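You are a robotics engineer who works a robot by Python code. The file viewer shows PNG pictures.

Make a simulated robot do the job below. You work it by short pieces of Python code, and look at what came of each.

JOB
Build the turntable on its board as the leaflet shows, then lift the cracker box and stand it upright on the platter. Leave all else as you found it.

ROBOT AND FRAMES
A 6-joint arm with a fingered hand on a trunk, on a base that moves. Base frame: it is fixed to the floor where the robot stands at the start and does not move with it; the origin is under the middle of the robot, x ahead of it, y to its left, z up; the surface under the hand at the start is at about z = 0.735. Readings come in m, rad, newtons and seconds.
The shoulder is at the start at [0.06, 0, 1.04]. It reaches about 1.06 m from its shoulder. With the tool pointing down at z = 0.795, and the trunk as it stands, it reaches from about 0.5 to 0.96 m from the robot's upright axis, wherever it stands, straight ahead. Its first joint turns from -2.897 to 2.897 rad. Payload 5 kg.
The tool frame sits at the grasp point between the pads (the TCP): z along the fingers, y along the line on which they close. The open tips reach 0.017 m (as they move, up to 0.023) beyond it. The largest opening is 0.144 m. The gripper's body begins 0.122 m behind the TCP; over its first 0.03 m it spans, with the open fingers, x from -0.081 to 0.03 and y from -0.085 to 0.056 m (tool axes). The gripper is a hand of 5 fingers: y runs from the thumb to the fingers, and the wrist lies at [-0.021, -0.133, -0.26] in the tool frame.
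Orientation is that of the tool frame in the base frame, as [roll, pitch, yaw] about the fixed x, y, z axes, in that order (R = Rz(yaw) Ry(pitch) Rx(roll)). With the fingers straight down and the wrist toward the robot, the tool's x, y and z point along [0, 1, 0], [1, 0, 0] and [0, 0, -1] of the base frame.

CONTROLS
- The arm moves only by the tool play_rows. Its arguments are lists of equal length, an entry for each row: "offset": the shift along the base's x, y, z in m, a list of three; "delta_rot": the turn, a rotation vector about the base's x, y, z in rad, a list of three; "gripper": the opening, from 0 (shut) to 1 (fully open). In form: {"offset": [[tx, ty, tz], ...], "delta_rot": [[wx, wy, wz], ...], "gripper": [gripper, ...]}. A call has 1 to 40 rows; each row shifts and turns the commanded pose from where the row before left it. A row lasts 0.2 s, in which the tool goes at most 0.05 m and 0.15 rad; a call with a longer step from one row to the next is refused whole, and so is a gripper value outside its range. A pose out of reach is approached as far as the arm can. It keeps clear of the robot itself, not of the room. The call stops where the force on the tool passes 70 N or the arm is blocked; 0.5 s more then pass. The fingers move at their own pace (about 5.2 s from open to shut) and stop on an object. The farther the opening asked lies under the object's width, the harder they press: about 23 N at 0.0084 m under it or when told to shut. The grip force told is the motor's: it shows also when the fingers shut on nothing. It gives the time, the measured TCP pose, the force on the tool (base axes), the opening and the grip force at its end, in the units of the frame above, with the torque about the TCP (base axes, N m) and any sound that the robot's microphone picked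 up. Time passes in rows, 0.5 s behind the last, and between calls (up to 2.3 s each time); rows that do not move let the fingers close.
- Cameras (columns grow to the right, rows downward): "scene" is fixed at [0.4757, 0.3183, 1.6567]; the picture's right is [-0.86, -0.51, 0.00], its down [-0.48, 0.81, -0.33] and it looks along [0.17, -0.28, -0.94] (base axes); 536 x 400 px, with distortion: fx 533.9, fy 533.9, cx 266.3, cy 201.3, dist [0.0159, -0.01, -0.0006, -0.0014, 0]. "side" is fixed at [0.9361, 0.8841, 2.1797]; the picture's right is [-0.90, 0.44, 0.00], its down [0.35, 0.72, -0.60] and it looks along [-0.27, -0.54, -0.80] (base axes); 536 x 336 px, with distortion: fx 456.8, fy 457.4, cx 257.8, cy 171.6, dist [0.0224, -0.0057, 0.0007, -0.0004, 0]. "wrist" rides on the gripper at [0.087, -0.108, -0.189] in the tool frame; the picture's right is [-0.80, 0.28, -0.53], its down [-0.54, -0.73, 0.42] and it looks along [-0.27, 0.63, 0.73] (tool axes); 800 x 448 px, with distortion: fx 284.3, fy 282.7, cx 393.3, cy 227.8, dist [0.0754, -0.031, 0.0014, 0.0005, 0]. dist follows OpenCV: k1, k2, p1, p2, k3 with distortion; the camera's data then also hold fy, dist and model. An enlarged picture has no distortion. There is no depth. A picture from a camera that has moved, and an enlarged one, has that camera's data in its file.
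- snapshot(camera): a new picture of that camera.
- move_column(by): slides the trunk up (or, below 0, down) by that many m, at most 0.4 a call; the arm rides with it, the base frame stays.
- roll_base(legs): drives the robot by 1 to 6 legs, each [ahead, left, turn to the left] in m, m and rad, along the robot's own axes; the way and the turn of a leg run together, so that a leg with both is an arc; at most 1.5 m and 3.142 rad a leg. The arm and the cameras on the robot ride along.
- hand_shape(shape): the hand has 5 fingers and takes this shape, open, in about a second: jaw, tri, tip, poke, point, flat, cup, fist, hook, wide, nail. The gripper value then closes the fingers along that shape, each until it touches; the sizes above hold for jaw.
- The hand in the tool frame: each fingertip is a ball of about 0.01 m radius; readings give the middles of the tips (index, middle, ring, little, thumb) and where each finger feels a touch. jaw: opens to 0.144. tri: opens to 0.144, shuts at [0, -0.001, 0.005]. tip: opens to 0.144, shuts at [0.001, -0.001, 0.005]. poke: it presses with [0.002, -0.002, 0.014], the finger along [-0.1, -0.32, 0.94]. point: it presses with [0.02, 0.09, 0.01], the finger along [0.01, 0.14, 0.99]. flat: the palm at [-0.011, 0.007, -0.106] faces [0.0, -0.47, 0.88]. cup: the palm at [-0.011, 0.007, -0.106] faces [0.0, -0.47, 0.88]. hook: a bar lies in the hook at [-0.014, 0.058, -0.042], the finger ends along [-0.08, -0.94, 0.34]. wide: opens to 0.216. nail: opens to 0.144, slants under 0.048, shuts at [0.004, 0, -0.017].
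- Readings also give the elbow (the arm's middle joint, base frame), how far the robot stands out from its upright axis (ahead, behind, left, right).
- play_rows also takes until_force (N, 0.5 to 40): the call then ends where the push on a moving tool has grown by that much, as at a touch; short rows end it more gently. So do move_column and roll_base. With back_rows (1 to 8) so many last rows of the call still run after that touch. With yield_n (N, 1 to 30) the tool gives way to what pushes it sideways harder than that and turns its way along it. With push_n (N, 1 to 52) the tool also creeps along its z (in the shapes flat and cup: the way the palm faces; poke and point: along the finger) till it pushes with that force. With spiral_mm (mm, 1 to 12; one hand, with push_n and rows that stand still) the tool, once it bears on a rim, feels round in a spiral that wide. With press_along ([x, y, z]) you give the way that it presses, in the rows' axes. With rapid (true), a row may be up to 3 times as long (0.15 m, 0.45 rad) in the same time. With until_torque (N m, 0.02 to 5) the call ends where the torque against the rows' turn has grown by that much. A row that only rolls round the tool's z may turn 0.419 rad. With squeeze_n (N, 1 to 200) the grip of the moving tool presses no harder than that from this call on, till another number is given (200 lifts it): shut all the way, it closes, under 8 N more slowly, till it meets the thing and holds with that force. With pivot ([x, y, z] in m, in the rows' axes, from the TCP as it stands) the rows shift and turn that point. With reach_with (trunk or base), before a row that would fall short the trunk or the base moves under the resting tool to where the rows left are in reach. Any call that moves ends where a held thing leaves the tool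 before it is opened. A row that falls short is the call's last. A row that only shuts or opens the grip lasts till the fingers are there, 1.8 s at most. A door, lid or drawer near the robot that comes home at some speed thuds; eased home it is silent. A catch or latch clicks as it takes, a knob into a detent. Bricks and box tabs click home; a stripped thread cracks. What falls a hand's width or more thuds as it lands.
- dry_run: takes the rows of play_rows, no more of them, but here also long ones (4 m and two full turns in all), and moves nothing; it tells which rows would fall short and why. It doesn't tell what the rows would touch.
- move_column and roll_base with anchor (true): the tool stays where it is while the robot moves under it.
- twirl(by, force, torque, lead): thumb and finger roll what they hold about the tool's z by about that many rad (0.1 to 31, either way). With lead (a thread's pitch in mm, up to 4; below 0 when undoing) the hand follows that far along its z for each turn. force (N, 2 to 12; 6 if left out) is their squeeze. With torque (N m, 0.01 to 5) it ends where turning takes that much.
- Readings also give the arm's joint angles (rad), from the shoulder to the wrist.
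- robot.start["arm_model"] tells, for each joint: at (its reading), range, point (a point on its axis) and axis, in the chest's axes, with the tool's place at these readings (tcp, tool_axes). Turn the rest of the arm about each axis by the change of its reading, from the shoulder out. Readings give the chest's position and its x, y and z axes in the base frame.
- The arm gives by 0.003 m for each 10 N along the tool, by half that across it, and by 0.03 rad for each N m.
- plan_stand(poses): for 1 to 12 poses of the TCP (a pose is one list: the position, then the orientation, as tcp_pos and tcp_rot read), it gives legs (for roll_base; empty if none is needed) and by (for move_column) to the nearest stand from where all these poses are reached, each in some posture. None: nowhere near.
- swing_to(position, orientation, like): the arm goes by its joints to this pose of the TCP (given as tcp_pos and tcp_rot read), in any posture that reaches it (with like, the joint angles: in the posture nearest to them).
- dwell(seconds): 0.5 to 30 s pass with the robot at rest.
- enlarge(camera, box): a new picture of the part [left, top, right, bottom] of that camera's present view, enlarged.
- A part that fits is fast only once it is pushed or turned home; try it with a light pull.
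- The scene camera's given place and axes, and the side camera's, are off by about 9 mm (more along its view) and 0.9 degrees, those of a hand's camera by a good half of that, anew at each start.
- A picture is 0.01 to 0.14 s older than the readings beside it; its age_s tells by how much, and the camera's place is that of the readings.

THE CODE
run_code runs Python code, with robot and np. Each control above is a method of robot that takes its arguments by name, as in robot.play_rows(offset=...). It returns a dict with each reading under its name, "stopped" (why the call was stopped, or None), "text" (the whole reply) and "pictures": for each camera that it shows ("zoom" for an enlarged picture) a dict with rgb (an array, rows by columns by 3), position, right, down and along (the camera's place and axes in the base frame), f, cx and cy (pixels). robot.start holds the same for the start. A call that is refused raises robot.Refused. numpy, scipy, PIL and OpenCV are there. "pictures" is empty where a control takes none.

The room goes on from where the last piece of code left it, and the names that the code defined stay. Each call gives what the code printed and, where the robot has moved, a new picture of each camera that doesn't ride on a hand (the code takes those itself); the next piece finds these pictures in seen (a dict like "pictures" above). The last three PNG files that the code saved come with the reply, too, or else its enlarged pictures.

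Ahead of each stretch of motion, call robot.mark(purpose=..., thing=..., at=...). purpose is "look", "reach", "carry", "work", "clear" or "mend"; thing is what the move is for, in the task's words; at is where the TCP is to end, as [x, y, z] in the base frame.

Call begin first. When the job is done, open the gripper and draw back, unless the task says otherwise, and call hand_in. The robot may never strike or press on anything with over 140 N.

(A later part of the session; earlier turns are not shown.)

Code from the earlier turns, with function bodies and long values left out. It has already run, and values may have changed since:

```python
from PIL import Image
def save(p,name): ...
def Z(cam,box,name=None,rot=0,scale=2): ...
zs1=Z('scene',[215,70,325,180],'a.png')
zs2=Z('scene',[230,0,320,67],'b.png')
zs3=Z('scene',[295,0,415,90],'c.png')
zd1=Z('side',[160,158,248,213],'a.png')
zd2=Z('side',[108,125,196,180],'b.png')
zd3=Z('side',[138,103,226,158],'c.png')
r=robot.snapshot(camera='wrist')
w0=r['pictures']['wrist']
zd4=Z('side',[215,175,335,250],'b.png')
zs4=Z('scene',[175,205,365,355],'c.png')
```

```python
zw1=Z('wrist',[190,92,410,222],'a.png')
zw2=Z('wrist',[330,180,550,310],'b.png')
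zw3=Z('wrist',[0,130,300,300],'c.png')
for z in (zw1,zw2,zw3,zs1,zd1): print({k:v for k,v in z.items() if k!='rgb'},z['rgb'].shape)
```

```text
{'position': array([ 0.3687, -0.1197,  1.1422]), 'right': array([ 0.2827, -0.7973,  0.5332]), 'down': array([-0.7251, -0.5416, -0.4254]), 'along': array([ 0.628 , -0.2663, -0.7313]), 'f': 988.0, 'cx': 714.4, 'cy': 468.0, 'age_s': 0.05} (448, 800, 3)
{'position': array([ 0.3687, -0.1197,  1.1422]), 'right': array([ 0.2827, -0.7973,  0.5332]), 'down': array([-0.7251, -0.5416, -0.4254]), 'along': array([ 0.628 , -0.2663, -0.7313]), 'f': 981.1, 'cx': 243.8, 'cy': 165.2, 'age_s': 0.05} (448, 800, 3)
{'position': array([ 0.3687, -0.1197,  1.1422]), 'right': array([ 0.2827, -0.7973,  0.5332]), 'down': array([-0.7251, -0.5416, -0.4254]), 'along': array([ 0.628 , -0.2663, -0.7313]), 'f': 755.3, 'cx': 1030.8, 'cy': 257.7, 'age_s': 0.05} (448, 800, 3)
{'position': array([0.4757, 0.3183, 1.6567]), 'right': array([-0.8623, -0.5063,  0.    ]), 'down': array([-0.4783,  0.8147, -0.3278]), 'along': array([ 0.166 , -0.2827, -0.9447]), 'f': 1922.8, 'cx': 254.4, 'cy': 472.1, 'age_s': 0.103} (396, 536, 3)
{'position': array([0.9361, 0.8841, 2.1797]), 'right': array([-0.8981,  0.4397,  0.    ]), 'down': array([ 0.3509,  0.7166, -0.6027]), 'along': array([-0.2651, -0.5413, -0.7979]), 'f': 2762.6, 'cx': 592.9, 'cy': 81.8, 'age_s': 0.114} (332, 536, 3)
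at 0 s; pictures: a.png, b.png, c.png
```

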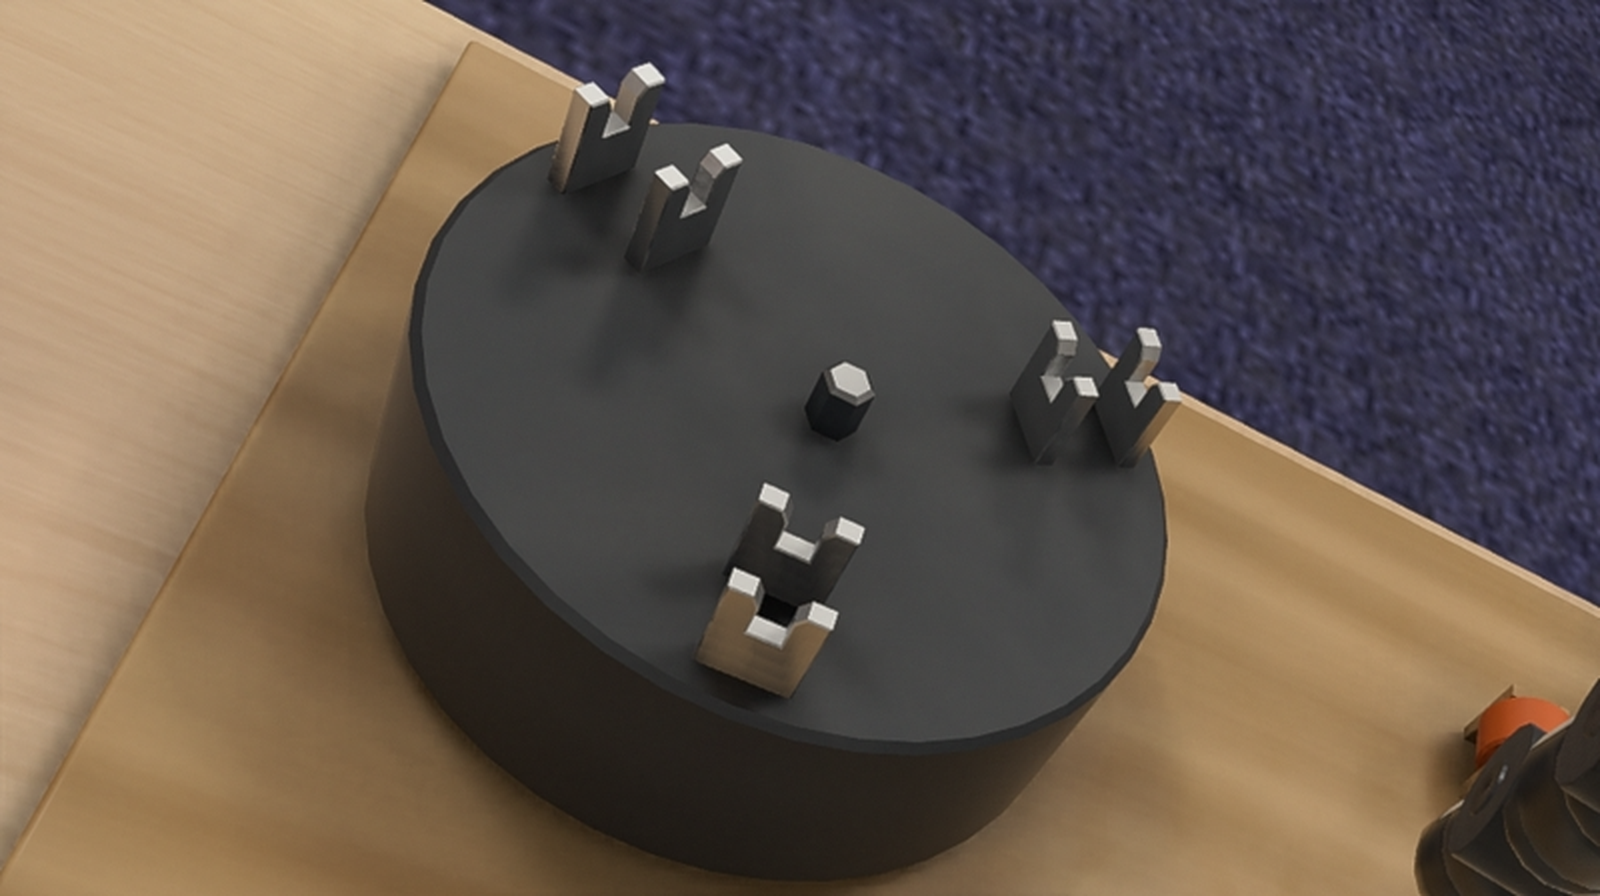

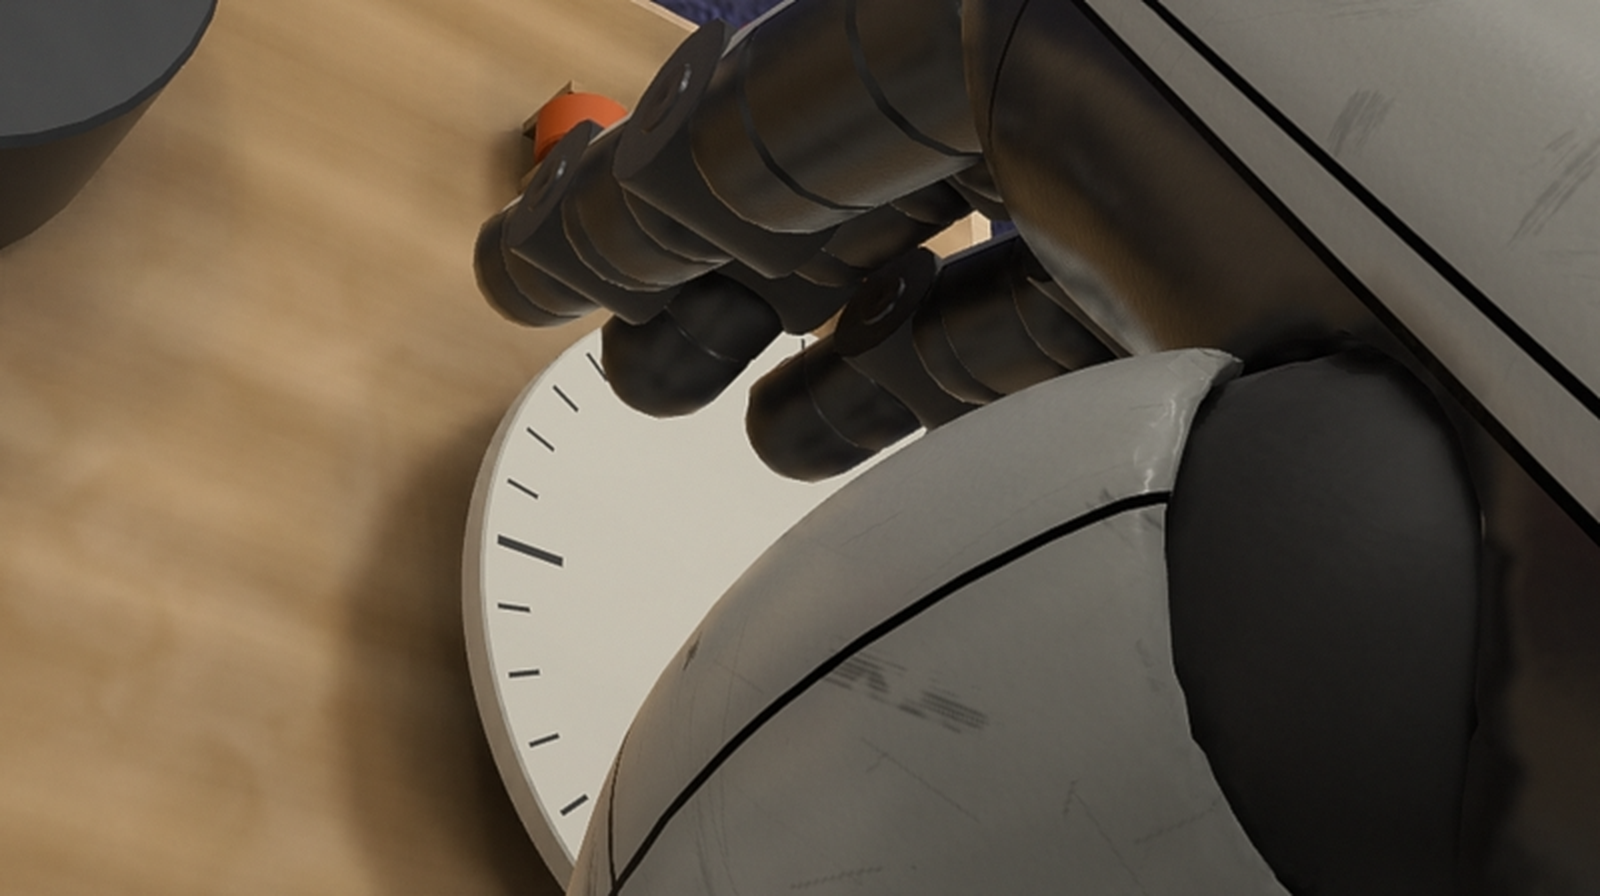

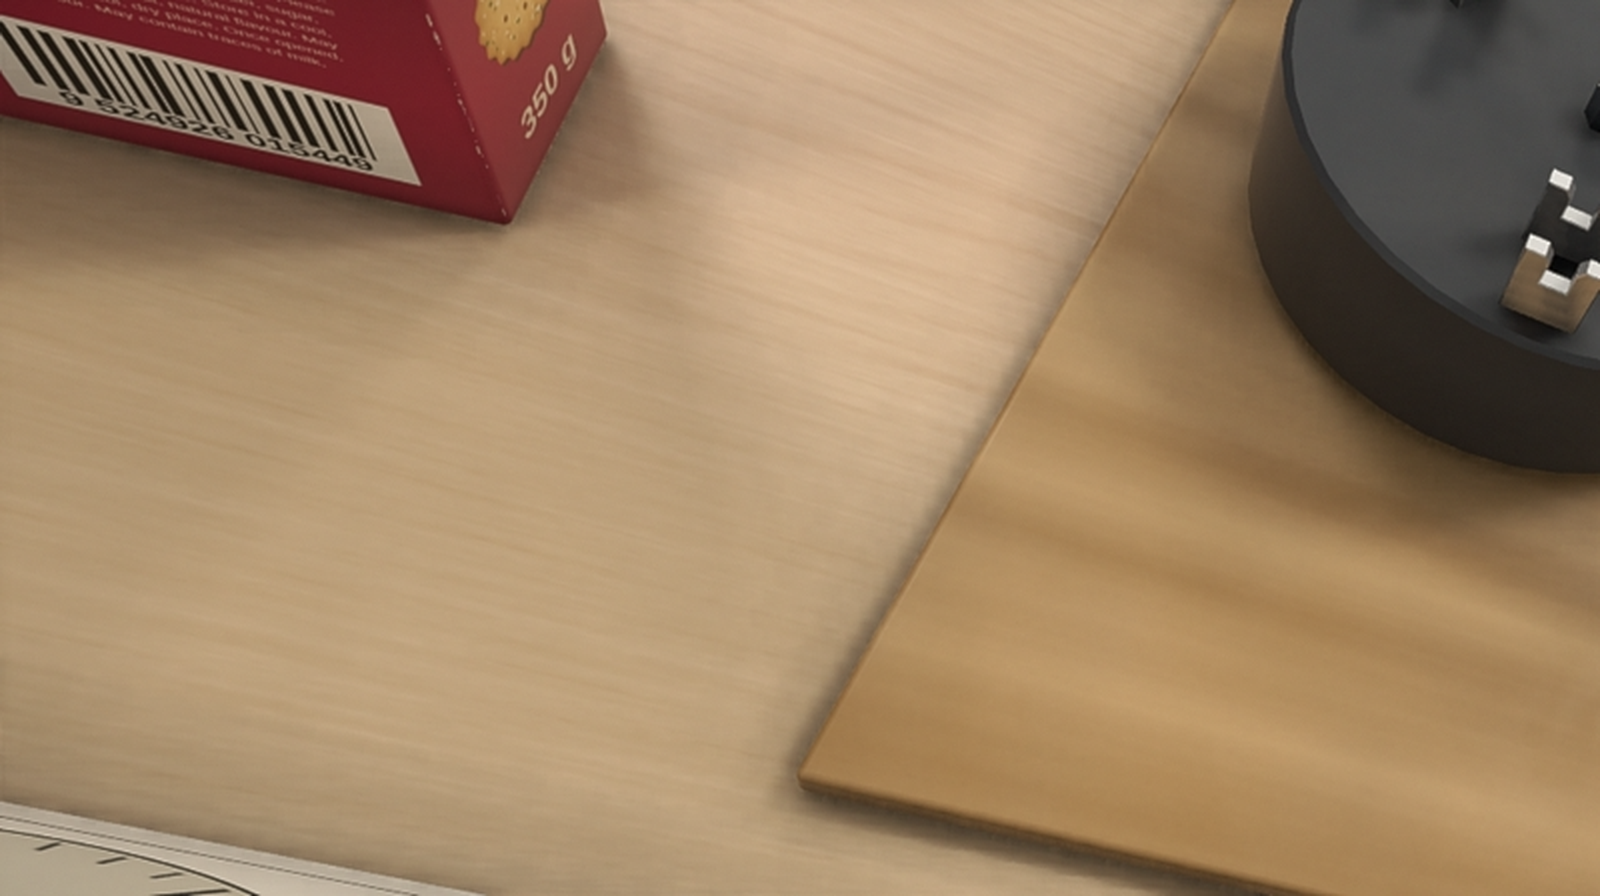

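```python
import cv2
from scipy.spatial.transform import Rotation as Rot
from scipy.optimize import least_squares
np.set_printoptions(precision=4,suppress=True,linewidth=160)
def camR(p):
    M=np.array([p['right'],p['down'],p['along']],float).T
    u,s,vt=np.linalg.svd(M); return u@vt
for z in (zs1,zs2,zs3,zs4): z['cam']='scene'
for z in (zd1,zd2,zd3,zd4): z['cam']='side'
for z in (zw1,zw2,zw3): z['cam']='wrist'; z['st']=0
STN=[0]
def Z(cam,box,name=None,rot=0,scale=2):
    p=robot.enlarge(camera=cam,box=[int(round(b)) for b in box])['pictures']['zoom']; p['cam']=cam; p['st']=STN[0]
    if name:
        im=Image.fromarray(np.rot90(np.asarray(p['rgb']).astype(np.uint8),rot))
        im=im.resize((im.width*scale,im.height*scale),Image.LANCZOS); im.save(name)
    return p
CAL={'scene':np.zeros(6),'side':np.zeros(6),'wrist':np.zeros(6)}
def pose(p,cal=None):
    cal=cal or CAL
    if '_R' not in p: p['_R']=camR(p)
    R=p['_R']; c=cal[p['cam']]
    if p['cam']=='wrist' and ('w%d'%p['st']) in cal: c=c+cal['w%d'%p['st']]
    return np.array(p['position'])+R@c[:3], R@Rot.from_rotvec(c[3:]).as_matrix()
def proj(p,X,cal=None):
    t,R=pose(p,cal); q=(np.asarray(X,float)-t)@R
    x=q[...,0]/q[...,2]; y=q[...,1]/q[...,2]
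    if 'dist' in p:
        k1,k2,p1,p2,k3=p['dist']; r2=x*x+y*y; d=1+k1*r2+k2*r2*r2
        x,y=x*d+2*p1*x*y+p2*(r2+2*x*x), y*d+p1*(r2+2*y*y)+2*p2*x*y
    return np.stack([p['f']*x+p['cx'],p.get('fy',p['f'])*y+p['cy']],-1)
def ray(p,uv,cal=None):
    t,R=pose(p,cal)
    if 'dist' in p:
        K=np.array([[p['f'],0,p['cx']],[0,p['fy'],p['cy']],[0,0,1]])
        x,y=cv2.undistortPoints(np.array([[uv]],float),K,np.array(p['dist'],float))[0,0]
    else: x,y=(uv[0]-p['cx'])/p['f'],(uv[1]-p['cy'])/p['f']
    d=R@np.array([x,y,1]); return t,d/np.linalg.norm(d)
def h(u,v,s=2): return np.array([(u+.5)/s-.5,(v+.5)/s-.5])
def onz(p,uv,z):
    t,d=ray(p,uv); return t+d*(z-t[2])/d[2]
def tri(*obs):
    A=np.zeros((3,3));b=np.zeros(3);rs=[ray(p,uv) for p,uv in obs]
    for t,d in rs:
        M=np.eye(3)-np.outer(d,d);A+=M;b+=M@t
    X=np.linalg.solve(A,b)
    return X,[round(1000*np.linalg.norm(np.cross(X-t,d)),2) for t,d in rs]
print(tri((zs1,h(519,322)),(zd1,h(499,253)),(zw1,h(849,379))))
print(tri((zs3,h(468,448)),(zd3,h(680,459)),(zw2,h(530,551))))
print(tri((zs4,h(1036,50)),(zd4,h(426,40)),(zw3,h(800,776))))
def ticks(p):
    g=cv2.cvtColor(p['rgb'],cv2.COLOR_RGB2GRAY).astype(float)
    bg=cv2.morphologyEx(g,cv2.MORPH_CLOSE,np.ones((13,13)))
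    m=((bg-g>35)&(bg>165)).astype(np.uint8)
    n,l,st,c=cv2.connectedComponentsWithStats(m);out=[]
    for i in range(1,n):
        if 12<st[i,4]<500:
            mm=cv2.dilate((l==i).astype(np.uint8),np.ones((3,3)))>0
            ring=(cv2.dilate(mm.astype(np.uint8),np.ones((3,3)))>0)&~mm
            if g[ring].min()<150 or g[mm].min()>120: continue
            w=np.clip(np.median(g[ring])-g-10,0,None)*mm; yy,xx=np.mgrid[:g.shape[0],:g.shape[1]]
            out.append(((w*xx).sum()/w.sum(),(w*yy).sum()/w.sum(),st[i,4]))
    return np.array(out)
for z in (zs3,zd3,zw2): t=ticks(z); print(len(t)); print(np.round(t*[2,2,1]).astype(int).tolist())
zs5=Z('scene',[165,135,255,202],'a.png')
zd5=Z('side',[150,195,238,250],'b.png')
zs6=Z('scene',[320,180,410,247],'c.png')
```

```text
(array([ 0.6907, -0.0746,  0.8296]), [np.float64(11.28), np.float64(14.9), np.float64(13.18)])
(array([ 0.6398, -0.2901,  0.7862]), [np.float64(11.56), np.float64(17.06), np.float64(13.99)])
(array([ 0.4627, -0.0264,  0.7573]), [np.float64(11.62), np.float64(10.69), np.float64(11.68)])
12
[[153, 39, 66], [142, 96, 69], [144, 156, 69], [179, 210, 231], [184, 272, 67], [222, 325, 69], [270, 372, 69], [328, 412, 63], [467, 447, 247], [393, 444, 65], [536, 477, 63], [610, 478, 65]]
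36
[[550, 114, 25], [504, 118, 24], [595, 117, 27], [459, 127, 27], [633, 134, 86], [679, 139, 25], [415, 141, 24], [715, 158, 27], [383, 169, 86], [745, 181, 29], [339, 185, 29], [770, 209, 29], [308, 213, 27], [788, 240, 28], [283, 244, 29], [783, 275, 94], [266, 278, 29], [799, 308, 40], [257, 313, 28], [271, 346, 98], [792, 343, 33], [778, 378, 28], [263, 383, 31], [755, 410, 28], [279, 415, 33], [725, 440, 29], [302, 445, 32], [679, 458, 101], [332, 470, 31], [418, 496, 100], [369, 491, 32], [647, 488, 28], [602, 505, 30], [457, 516, 31], [554, 515, 32], [505, 518, 33]]
8
[[565, 398, 49], [540, 438, 43], [522, 488, 46], [529, 550, 180], [513, 607, 51], [523, 673, 52], [543, 739, 51], [573, 804, 56]]
at 0 s; pictures: a.png, b.png, c.png
```

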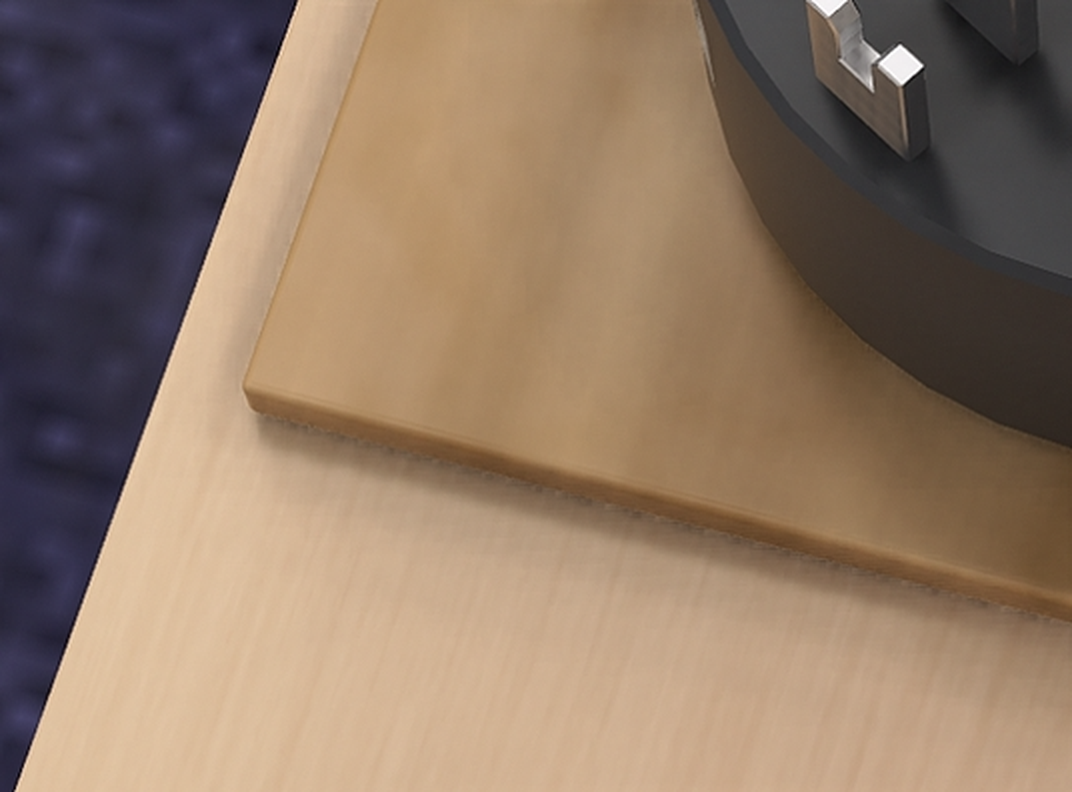

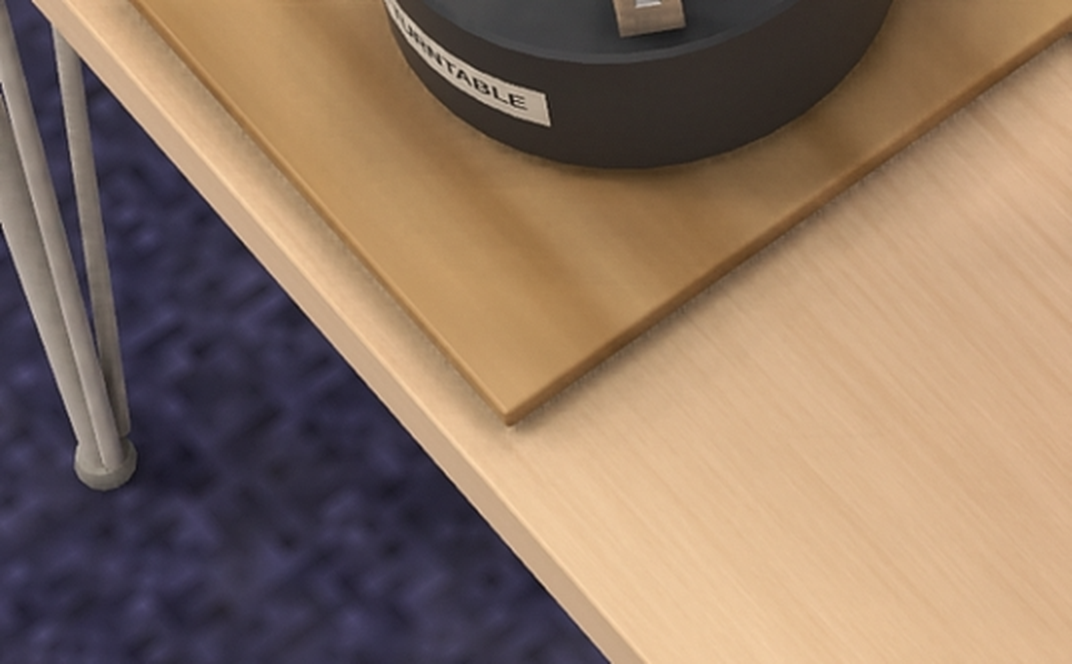

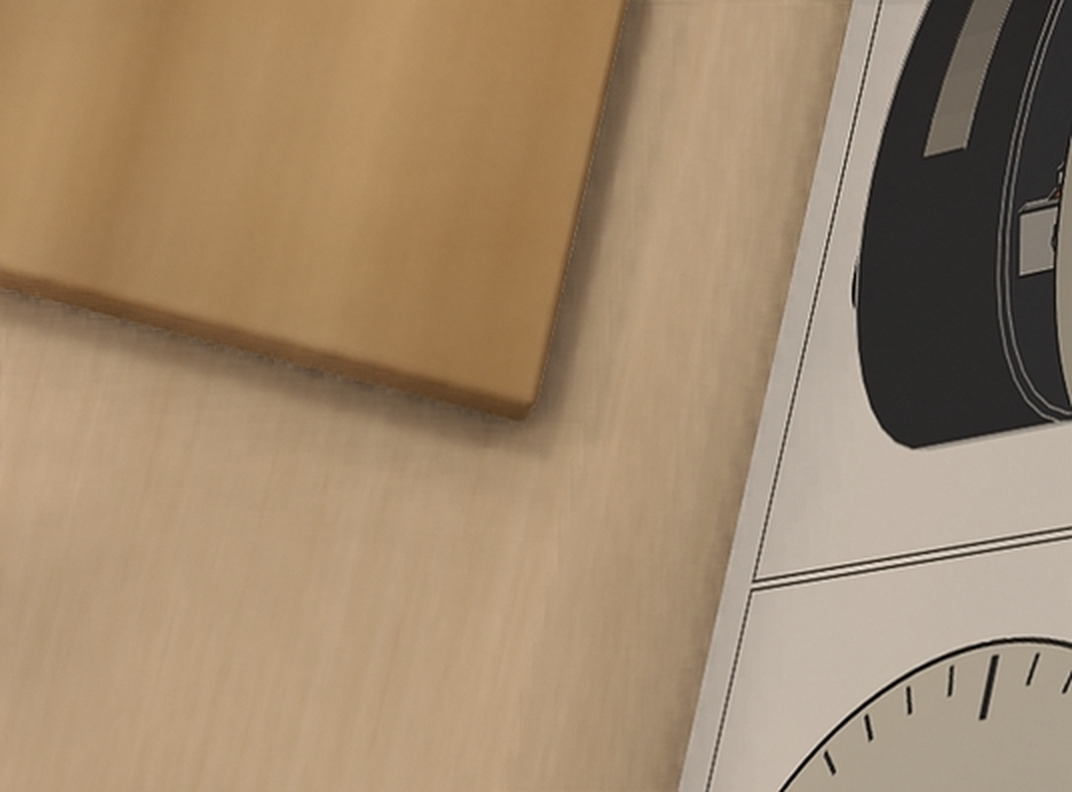

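```python
P={'base':np.array([0.69,-0.075,0.835,np.radians(-43),0.05,0.07,0.007]),'shz':np.array([0.825]),
   'plat':np.array([0.65,-0.37,0.78,np.radians(108),0.085,0.081]),'bc':np.array([0.46,-0.026,0.78,0.06,0.743])}
def forkpt(k,io,s):
    def f(P):
        cx,cy,z,th,ri,ro,t=P['base']; a=th+{'A':0,'C':1,'B':2}[k]*2*np.pi/3; r=ro if io else ri
        return np.array([cx+r*np.cos(a)-s*t*np.sin(a),cy+r*np.sin(a)+s*t*np.cos(a),z])
    return f
shaft=lambda P:np.array([P['base'][0],P['base'][1],P['shz'][0]])
def tick(i,key='plat'):
    def f(P):
        cx,cy,z,th=P[key][:4]; rs,rl=P['plat'][4:]; a=th+np.radians(10*i); r=rl if i%6==0 else rs
        return np.array([cx+r*np.cos(a),cy+r*np.sin(a),z])
    return f
OBS=[]
def addforks(p,d,s=2):
    for k,v in d.items():
        if k=='S': OBS.append((p,shaft,h(*v,s),0.5,'S')); continue
        for (io,sg),uv in zip([(0,1),(0,-1),(1,1),(1,-1)],v):
            if uv is not None: OBS.append((p,forkpt(k,io,sg),h(*uv,s),0.5,k))
addforks(zs1,{'A':[(439,131),(498,118),(416,55),(475,42)],'B':[(725,318),(709,373),(814,340),(798,396)],'C':[(394,446),(349,406),(326,507),(282,465)],'S':(519,322)})
addforks(zd1,{'A':[(337,206),(357,166),(269,187),(290,148)],'B':[(609,129),(639,160),(667,91),(697,122)],'C':[(540,357),(489,365),(548,419),(498,427)],'S':(499,253)})
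addforks(zw1,{'A':[(1063,330),(1085,387),(1147,337),(1170,391)],'B':[(849,528),(773,494),(822,614),(743,580)],'C':[(671,178),(726,155),(591,95),(648,75)],'S':(849,379)})
def addticks(p,ref,cen,z0=0.78):
    T=ticks(p); W=np.array([onz(p,t[:2],z0) for t in T]); R0=onz(p,ref,z0)
    c=R0[:2]-0.081*np.array([np.cos(np.radians(108)),np.sin(np.radians(108))])
    if cen is not None: c=onz(p,cen,z0)[:2]
    a0=np.arctan2(*(R0[:2]-c)[::-1])
    idx=[np.degrees((np.arctan2(*(w[:2]-c)[::-1])-a0+np.pi)%(2*np.pi)-np.pi)/10 for w in W]
    print(np.round(idx,1))
    for t,i in zip(T,idx): OBS.append((p,tick(int(round(i))),t[:2],0.35,'t'))
addticks(zs3,h(468,448),h(553,130)); addticks(zd3,h(680,459),h(528,313)); addticks(zw2,h(530,551),None)
bc1=lambda P:np.array([P['bc'][0],P['bc'][1],P['bc'][4]]); bc2=lambda P:np.array([P['bc'][2],P['bc'][3],P['bc'][4]])
for p,uv in [(zs6,(534,403)),(zd4,(426,36)),(zw3,(799,775))]: OBS.append((p,bc1,h(*uv),1.5,'bc1'))
for p,uv in [(zs5,(244,386)),(zd5,(508,414)),(zw1,(471,41))]: OBS.append((p,bc2,h(*uv),1.5,'bc2'))
def free(name,obs,sig=0.7):
    if name not in P: P[name]=tri(*obs)[0]
    for p,uv in obs: OBS.append((p,(lambda P,n=name:P[n]),uv,sig,name))
free('d1',[(zs4,h(475,61)),(zd4,h(310,146))]);free('d2',[(zs4,h(571,574)),(zd4,h(656,270))]);free('d3',[(zs4,h(665,88)),(zd4,h(401,62))])
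PRI=[lambda P:(P['bc'][4]-0.743)/0.004]
def BA(verbose=True):
    global P,CAL
    keys=[('P',k,len(v)) for k,v in P.items()]+[('C',k,6) for k in CAL]
    def un(x):
        p={};c={};i=0
        for t,k,n in keys: (p if t=='P' else c)[k]=x[i:i+n]; i+=n
        return p,c
    grp={}
    for o in OBS: grp.setdefault(id(o[0]),[]).append(o)
    G=[(g[0][0],[o[1] for o in g],np.array([o[2] for o in g]),np.array([o[3] for o in g])[:,None]) for g in grp.values()]
    def res(x):
        p,c=un(x); r=[((proj(pic,np.array([f(p) for f in fs]),c)-uv)/s).ravel() for pic,fs,uv,s in G]
        for k,v in c.items():
            if k in('scene','side'): s=[.006,.006,.009,.010,.010,.010]
            elif k=='wrist': s=[.003,.003,.005,.006,.006,.006]
            else: s=[.0004,.0004,.0004,.0012,.0012,.0012]
            r.append(v/np.array(s))
        for f in PRI: r.append(np.atleast_1d(f(p)))
        return np.concatenate(r)
    x0=np.concatenate([(P if t=='P' else CAL)[k] for t,k,n in keys])
    s=least_squares(res,x0,x_scale=1e-3,loss='soft_l1',f_scale=2.5)
    P,CAL=un(s.x); sd,sc=un(np.sqrt(np.diag(np.linalg.pinv(s.jac.T@s.jac))))
    if verbose:
        print('rms',np.sqrt(np.mean(s.fun**2)))
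        for k in P: print(k,P[k],'+-',sd[k])
        for k in CAL: print(k,CAL[k],'+-',sc[k])
        for o in OBS:
            e=proj(o[0],o[1](P))-o[2]
            if np.abs(e).max()>2.5*o[3]: print('out',o[0]['cam'],o[4],e)
BA()
def RT(r): return Rot.from_euler('xyz',r['tcp_rot']).as_matrix(),np.array(r['tcp_pos'])
R0,t0=RT(robot.start)
tips=t0+np.array(robot.start['fingertips'])@R0.T
w0['cam']='wrist';w0['st']=0
for z in (zw2,zs3,zd3,w0): print(proj(z,tips)*2+.5)
```

```text
[-9. -8. -7. -6. -5. -4. -3. -2. -0. -1.  1.  2.]
[ 14.   15.   13.   15.9  12.   11.   16.9  10.   17.9   9.  -17.1   8.  -16.1   7.  -15.1   6.  -14.1   5.  -13.1 -12.1   4.    3.  -11.1   2.  -10.1   1.
  -9.   -0.   -8.   -6.   -7.   -1.   -2.   -5.   -3.   -4. ]
[-3.3 -2.2 -1.1 -0.   1.   2.1  3.1  4.1]
rms 0.46044153648157626
base [ 0.6856 -0.0721  0.8344 -0.7936  0.0487  0.0708  0.0076] +- [0.0034 0.003  0.0029 0.0039 0.0002 0.0004 0.0001]
shz [0.8223] +- [0.003]
plat [ 0.6541 -0.3689  0.7828  1.824   0.0913  0.0865] +- [0.0038 0.0036 0.0031 0.0039 0.0005 0.0004]
bc [ 0.4572 -0.024   0.7838  0.0609  0.7421] +- [0.0032 0.003  0.0035 0.0031 0.0031]
d1 [0.5852 0.1287 0.9416] +- [0.0031 0.003  0.003 ]
d2 [0.4972 0.2324 0.9419] +- [0.003  0.0031 0.003 ]
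d3 [0.5382 0.1102 0.942 ] +- [0.0031 0.003  0.0031]
scene [0.0101 0.0093 0.0038 0.0038 0.0034 0.0076] +- [0.0032 0.0029 0.0042 0.0013 0.0019 0.0036]
side [-0.0003  0.0043 -0.0004 -0.0086  0.0073  0.0024] +- [0.0043 0.0031 0.0076 0.001  0.0024 0.0032]
wrist [ 0.0029 -0.002   0.0005 -0.0008  0.0038 -0.0032] +- [0.0028 0.0028 0.0033 0.0026 0.0022 0.0028]
[[ 547.6079  255.4835]
 [ 683.5011  353.9627]
 [ 823.3979  413.0551]
 [1060.4083  437.1233]
 [ 169.3716 1555.5118]]
[[ 745.4832  431.0678]
 [ 814.1993  326.0572]
 [ 866.1067  210.9608]
 [ 971.3723   28.4775]
 [1649.2258  792.3958]]
[[ 952.7032  222.4601]
 [ 922.5187  164.8483]
 [ 886.4028  106.8506]
 [ 861.371    -4.8308]
 [1429.855    22.0675]]
[[804.3465 434.3687]
 [843.7758 462.7593]
 [884.5222 479.8585]
 [954.1008 486.9868]
 [692.3108 819.0286]]
at 0 s; pictures: none, as the robot has not moved
```

```python
zp=P['plat'][2]; pc=P['plat'][:2]
def pol(X,c): d=np.array(X[:2])-c; return round(np.hypot(*d),4),round(np.degrees(np.arctan2(d[1],d[0])),1)
print('plat rim',[pol(onz(zd3,h(*uv),zp),pc) for uv in [(232,335),(560,100),(824,290),(500,539)]])
print('hex',[pol(onz(zs3,h(*uv),zp),pc) for uv in [(506,92),(566,80),(612,118),(600,168),(540,180),(493,141)]])
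for z in (0.770,0.772,0.774,0.776): print(z,pol(onz(zd3,h(500,557),z),pc),pol(onz(zs3,h(560,538),z),pc))
bc=P['base'][:2]
print('shaft top',[pol(onz(zw1,h(*uv),P['shz'][0]),bc) for uv in [(845,362),(864,368),(870,386),(853,397),(834,390),(829,373)]])
print('shaft top',[pol(onz(zs1,h(*uv),P['shz'][0]),bc) for uv in [(508,309),(526,306),(538,320),(530,336),(512,339),(501,325)]])
print('slot floor B in',tri((zw1,h(796,547)),(zs1,h(716,358))), 'C in',tri((zd1,h(518,382)),(zs1,h(370,446))),'A',tri((zs1,h(471,149)),(zw1,h(1053,385))))
print('fork foot',tri((zw1,h(697,659)),(zs1,h(800,454)),(zd1,h(711,173))))
print('axle3 ends',tri((zs2,h(440,348)),(zd2,h(598,452))),tri((zs2,h(623,386)),(zd2,h(674,403))))
print('axle2 ends',tri((zs2,h(541,42)),(zd2,h(488,334))),tri((zs2,h(720,78)),(zd2,h(564,287))))
zs7=Z('scene',[222,82,312,149],'a.png',scale=3)
zd6=Z('side',[122,137,172,170],'b.png',scale=3)
zw4=Z('wrist',[250,115,370,195],'c.png',scale=2)
print(zd6['f'],zs7['f'],zw4['f'])
```

```text
plat rim [(np.float64(0.0994), np.float64(-20.0)), (np.float64(0.0984), np.float64(-117.1)), (np.float64(0.0996), np.float64(159.3)), (np.float64(0.0998), np.float64(63.9))]
hex [(np.float64(0.0141), np.float64(-15.4)), (np.float64(0.0138), np.float64(-75.6)), (np.float64(0.0137), np.float64(-137.3)), (np.float64(0.0143), np.float64(163.5)), (np.float64(0.0141), np.float64(105.1)), (np.float64(0.0138), np.float64(43.2))]
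0.77 (np.float64(0.097), np.float64(62.7)) (np.float64(0.0975), np.float64(118.8))
0.772 (np.float64(0.0986), np.float64(63.0)) (np.float64(0.0989), np.float64(118.6))
0.774 (np.float64(0.1003), np.float64(63.2)) (np.float64(0.1002), np.float64(118.4))
0.776 (np.float64(0.1019), np.float64(63.5)) (np.float64(0.1016), np.float64(118.2))
shaft top [(np.float64(0.0045), np.float64(40.4)), (np.float64(0.0053), np.float64(-8.0)), (np.float64(0.0044), np.float64(-64.2)), (np.float64(0.0046), np.float64(-142.4)), (np.float64(0.0053), np.float64(169.5)), (np.float64(0.0044), np.float64(116.7))]
shaft top [(np.float64(0.0043), np.float64(-23.5)), (np.float64(0.0046), np.float64(-82.6)), (np.float64(0.0047), np.float64(-144.2)), (np.float64(0.0047), np.float64(155.3)), (np.float64(0.0049), np.float64(101.0)), (np.float64(0.0044), np.float64(41.6))]
slot floor B in (array([ 0.6384, -0.0856,  0.8242]), [np.float64(0.95), np.float64(0.95)]) C in (array([ 0.6989, -0.0242,  0.8251]), [np.float64(0.09), np.float64(0.09)]) A (array([ 0.7186, -0.1062,  0.8251]), [np.float64(0.05), np.float64(0.05)])
fork foot (array([ 0.6127, -0.0818,  0.8079]), [np.float64(0.45), np.float64(0.48), np.float64(0.24)])
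axle3 ends (array([ 0.7973, -0.2641,  0.7623]), [np.float64(0.21), np.float64(0.21)]) (array([ 0.7681, -0.2749,  0.7592]), [np.float64(0.18), np.float64(0.18)])
axle2 ends (array([ 0.8136, -0.327 ,  0.7621]), [np.float64(0.18), np.float64(0.18)]) (array([ 0.7844, -0.3376,  0.7593]), [np.float64(0.32), np.float64(0.32)])
4604.3 3157.1 1596.6
at 0 s; pictures: a.png, b.png, c.png
```

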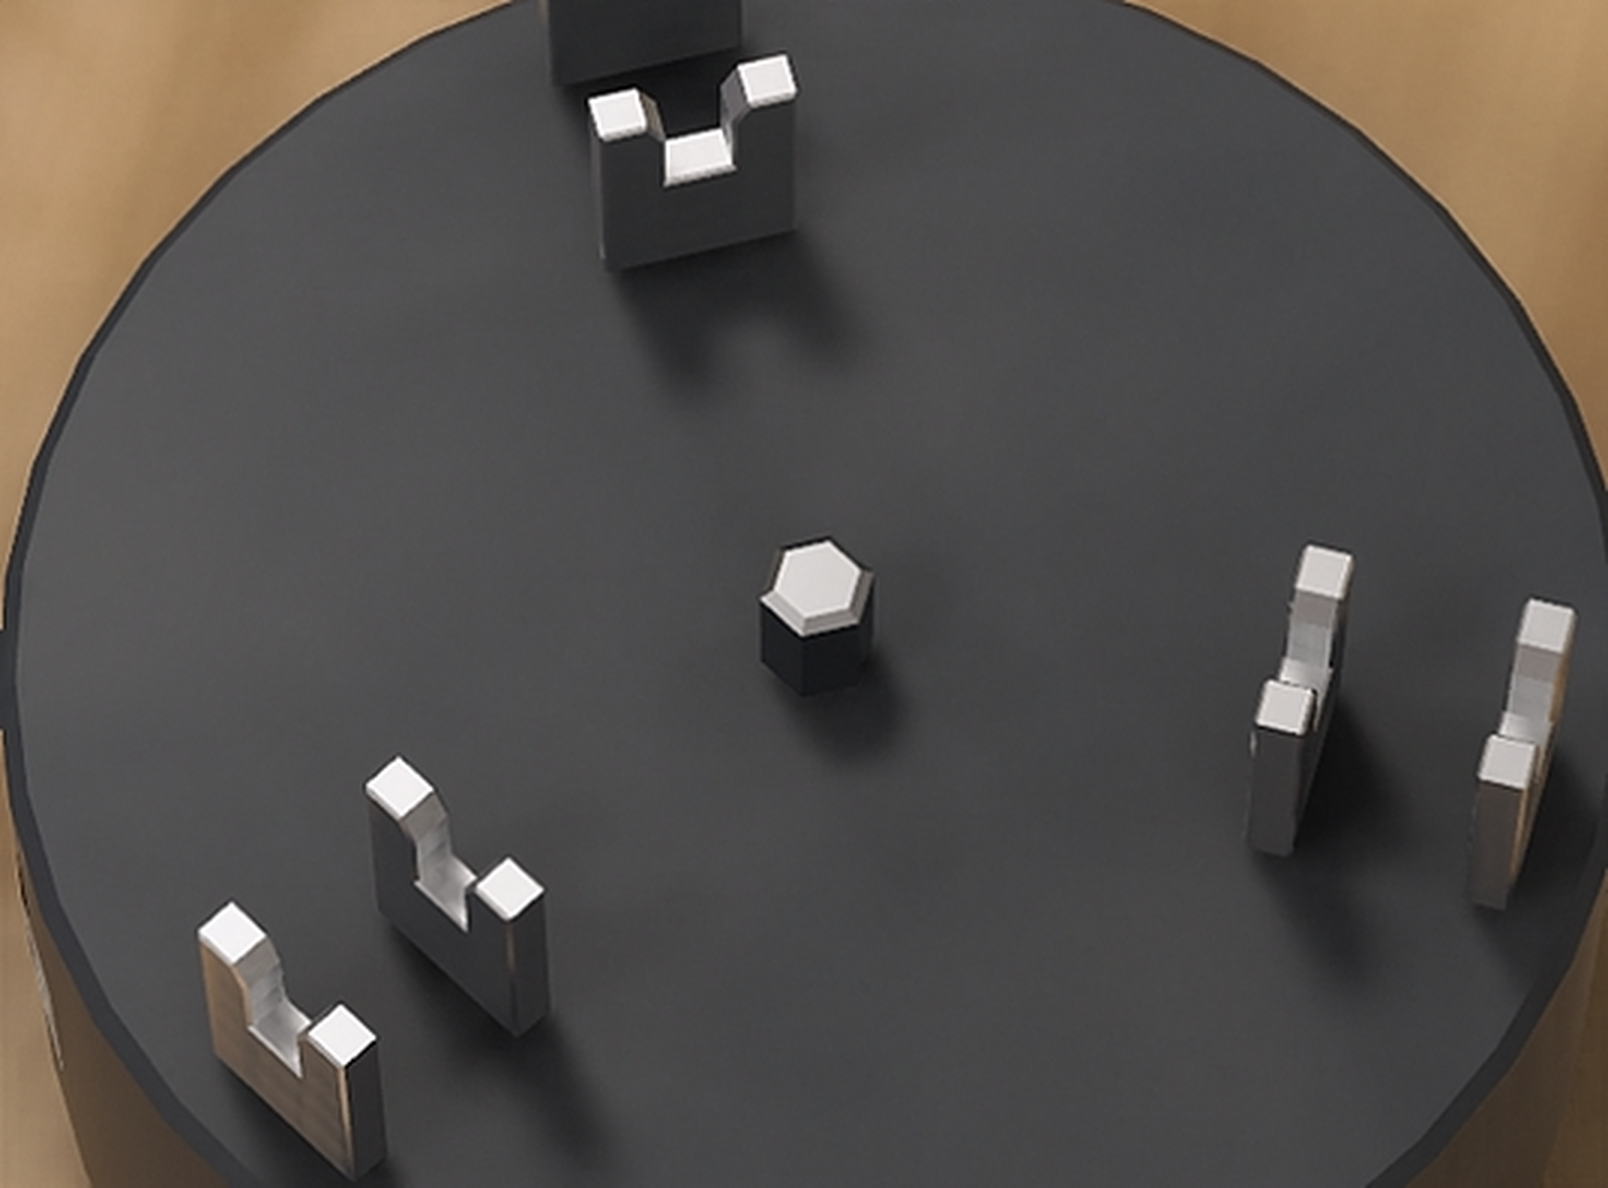

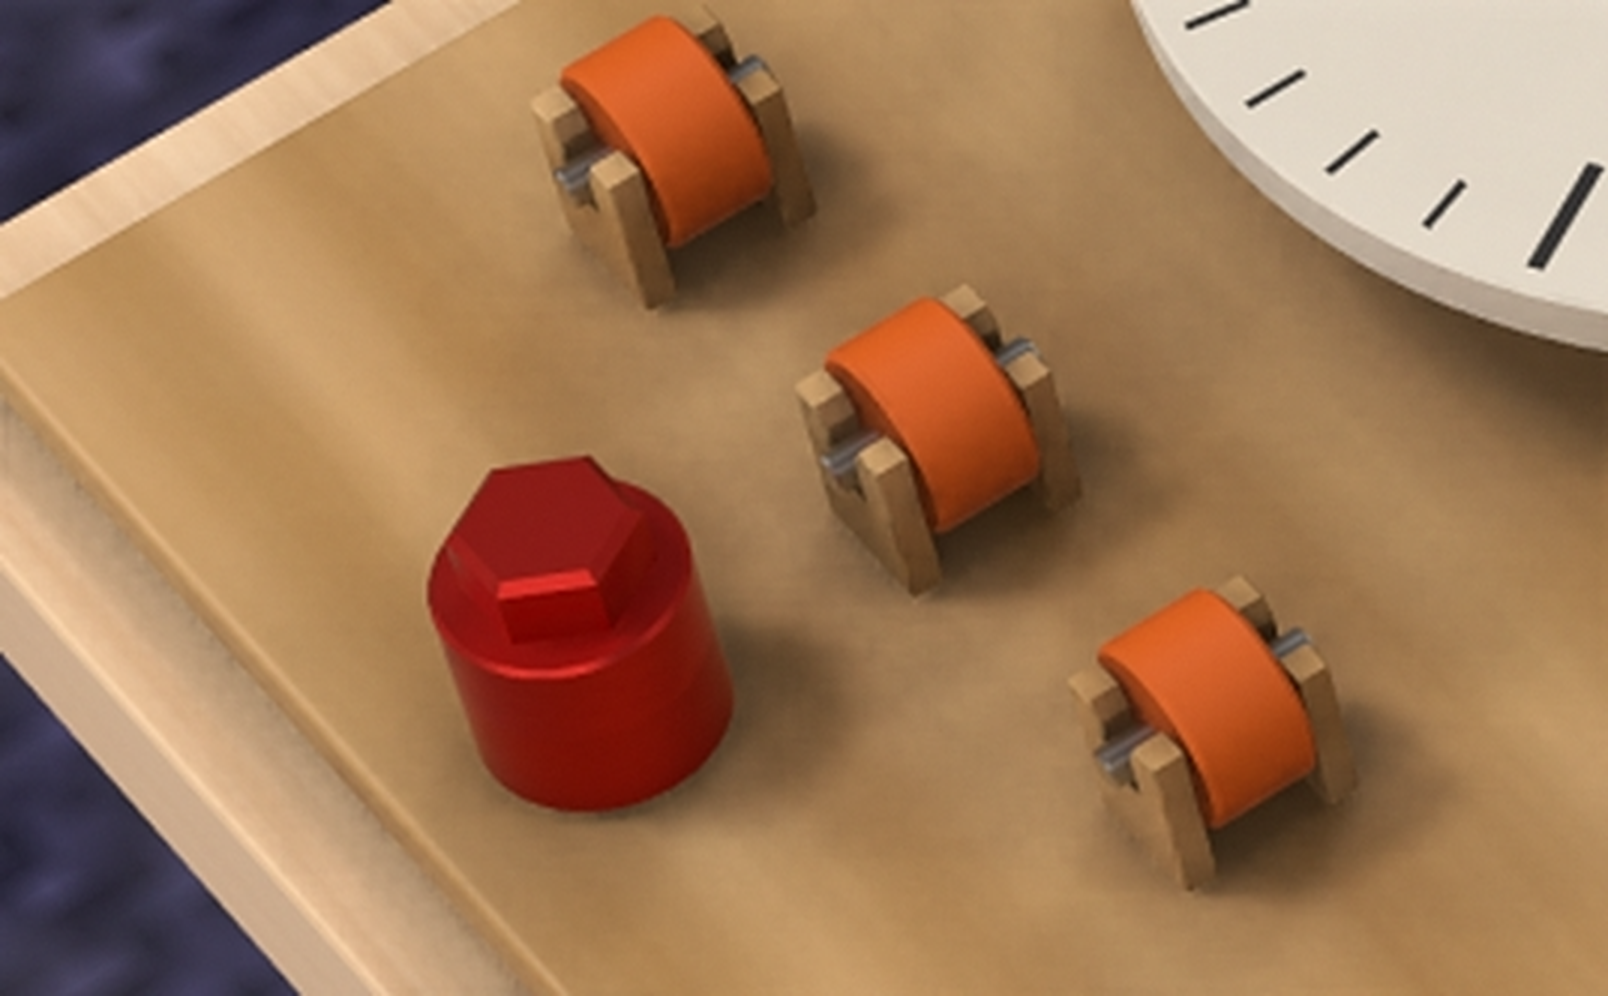

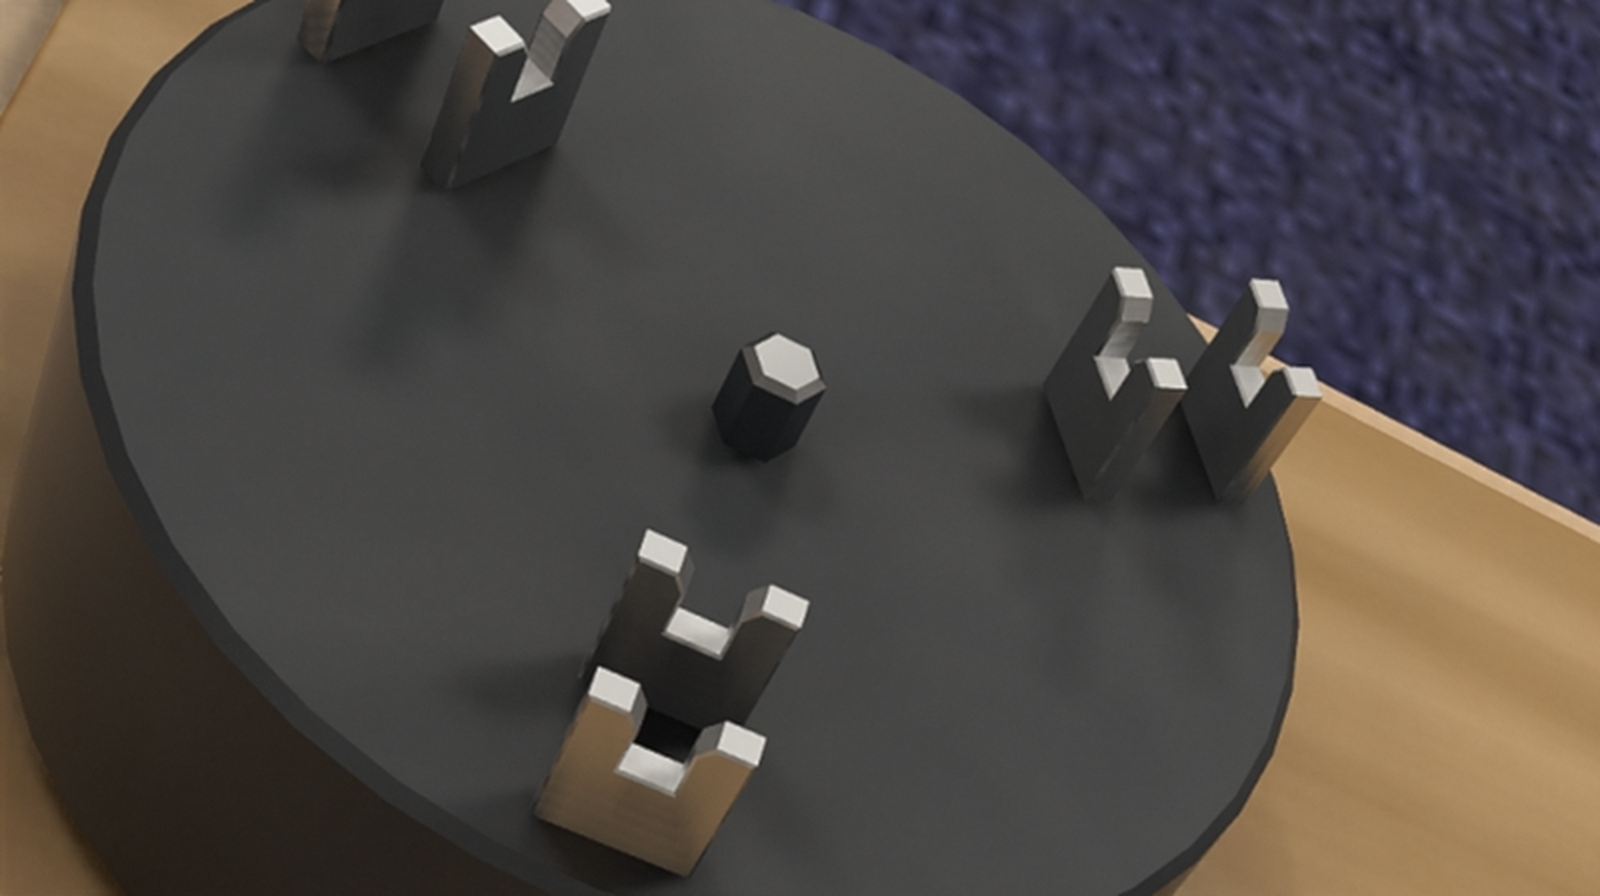

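```python
def hexfit(p,pts,z,s):
    W=np.array([onz(p,h(*uv,s),z) for uv in pts]); c=W.mean(0); d=(W-c)[:,0]+1j*(W-c)[:,1]
    return c,np.abs(d).mean(),np.degrees(np.angle((d**6/np.abs(d)**6).sum()))/6
print('shaft',hexfit(zs7,[(788,548),(832,540),(860,573),(845,610),(802,617),(775,586)],P['shz'][0],3))
print('shaft',hexfit(zw4,[(779,333),(812,349),(819,376),(793,391),(762,374),(754,346)],P['shz'][0],2))
# hub silhouette fit
hp_d6=[(734,700),(715,752),(660,794),(595,810),(530,797),(486,760)]   # bottom rim
hp_s2=[(226,75),(245,115),(285,137),(325,143),(370,130),(405,100)]
ht_d6=[(428,595),(437,560),(690,550),(672,508),(630,482)]
def res(x):
    cx,cy,r,zt=x; zb=P['bc'][4]+0.0005;o=[]
    o+=[np.hypot(*(onz(zd6,h(*uv,3),zb)[:2]-[cx,cy]))-r for uv in hp_d6]
    o+=[np.hypot(*(onz(zs2,h(*uv,2),zb)[:2]-[cx,cy]))-r for uv in hp_s2]
    o+=[np.hypot(*(onz(zd6,h(*uv,3),zt)[:2]-[cx,cy]))-r for uv in ht_d6+[(560,680)]]
    return o
s=least_squares(res,[0.85,-0.32,0.017,0.775]);print(s.x,s.fun*1000)
hx=[(492,469),(586,457),(630,507),(590,569),(498,582),(452,532)]
for z in (0.784,0.786,0.788,0.79): print(hexfit(zd6,hx,z,3))
# cradle posts
posts_s={3:[(477,291),(453,366),(609,321),(585,397)],2:[None,(553,57),(706,14),(683,87)]}
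posts_d={3:[(1092,684),(1157,752),(1240,593),(1305,661)],2:[(819,390),(882,457),(963,301),(1029,369)],1:[(553,104),(614,170),(699,22),(760,86)]}
for k in (3,2):
    for a,b in zip(posts_s[k],posts_d[k]):
        if a: print(k,tri((zs2,h(*a)),(zd6,h(*b,3))))
```

```text
shaft (array([ 0.6854, -0.0723,  0.8223]), np.float64(0.0043855947820007355), np.float64(-20.100674490729748))
shaft (array([ 0.6859, -0.0723,  0.8223]), np.float64(0.004597721036651719), np.float64(-16.99988494520327))
[ 0.8519 -0.3183  0.0168  0.7708] [ 0.1407  0.2868  0.0047 -0.1846 -0.5385 -0.3359  0.3027  0.5068 -0.0639 -0.1374 -0.6394 -0.6238  0.163  -0.1269  0.0056  0.419   0.401   0.42  ]
(array([ 0.852 , -0.3172,  0.784 ]), np.float64(0.011226147085648173), np.float64(-15.801174800722022))
(array([ 0.8521, -0.3155,  0.786 ]), np.float64(0.011210034752158012), np.float64(-15.801174800722052))
(array([ 0.8523, -0.3138,  0.788 ]), np.float64(0.011193922418667833), np.float64(-15.801174800722015))
(array([ 0.8524, -0.312 ,  0.79  ]), np.float64(0.011177810085177748), np.float64(-15.801174800722015))
3 (array([ 0.7956, -0.2735,  0.7679]), [np.float64(0.1), np.float64(0.1)])
3 (array([ 0.7917, -0.2587,  0.768 ]), [np.float64(0.17), np.float64(0.17)])
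3 (array([ 0.7734, -0.2791,  0.7681]), [np.float64(0.1), np.float64(0.1)])
3 (array([ 0.7696, -0.2643,  0.7682]), [np.float64(0.2), np.float64(0.2)])
2 (array([ 0.8079, -0.321 ,  0.7685]), [np.float64(0.05), np.float64(0.05)])
2 (array([ 0.7898, -0.3418,  0.7683]), [np.float64(0.03), np.float64(0.03)])
2 (array([ 0.7858, -0.3266,  0.7685]), [np.float64(0.09), np.float64(0.09)])
at 0 s; pictures: none, as the robot has not moved
```

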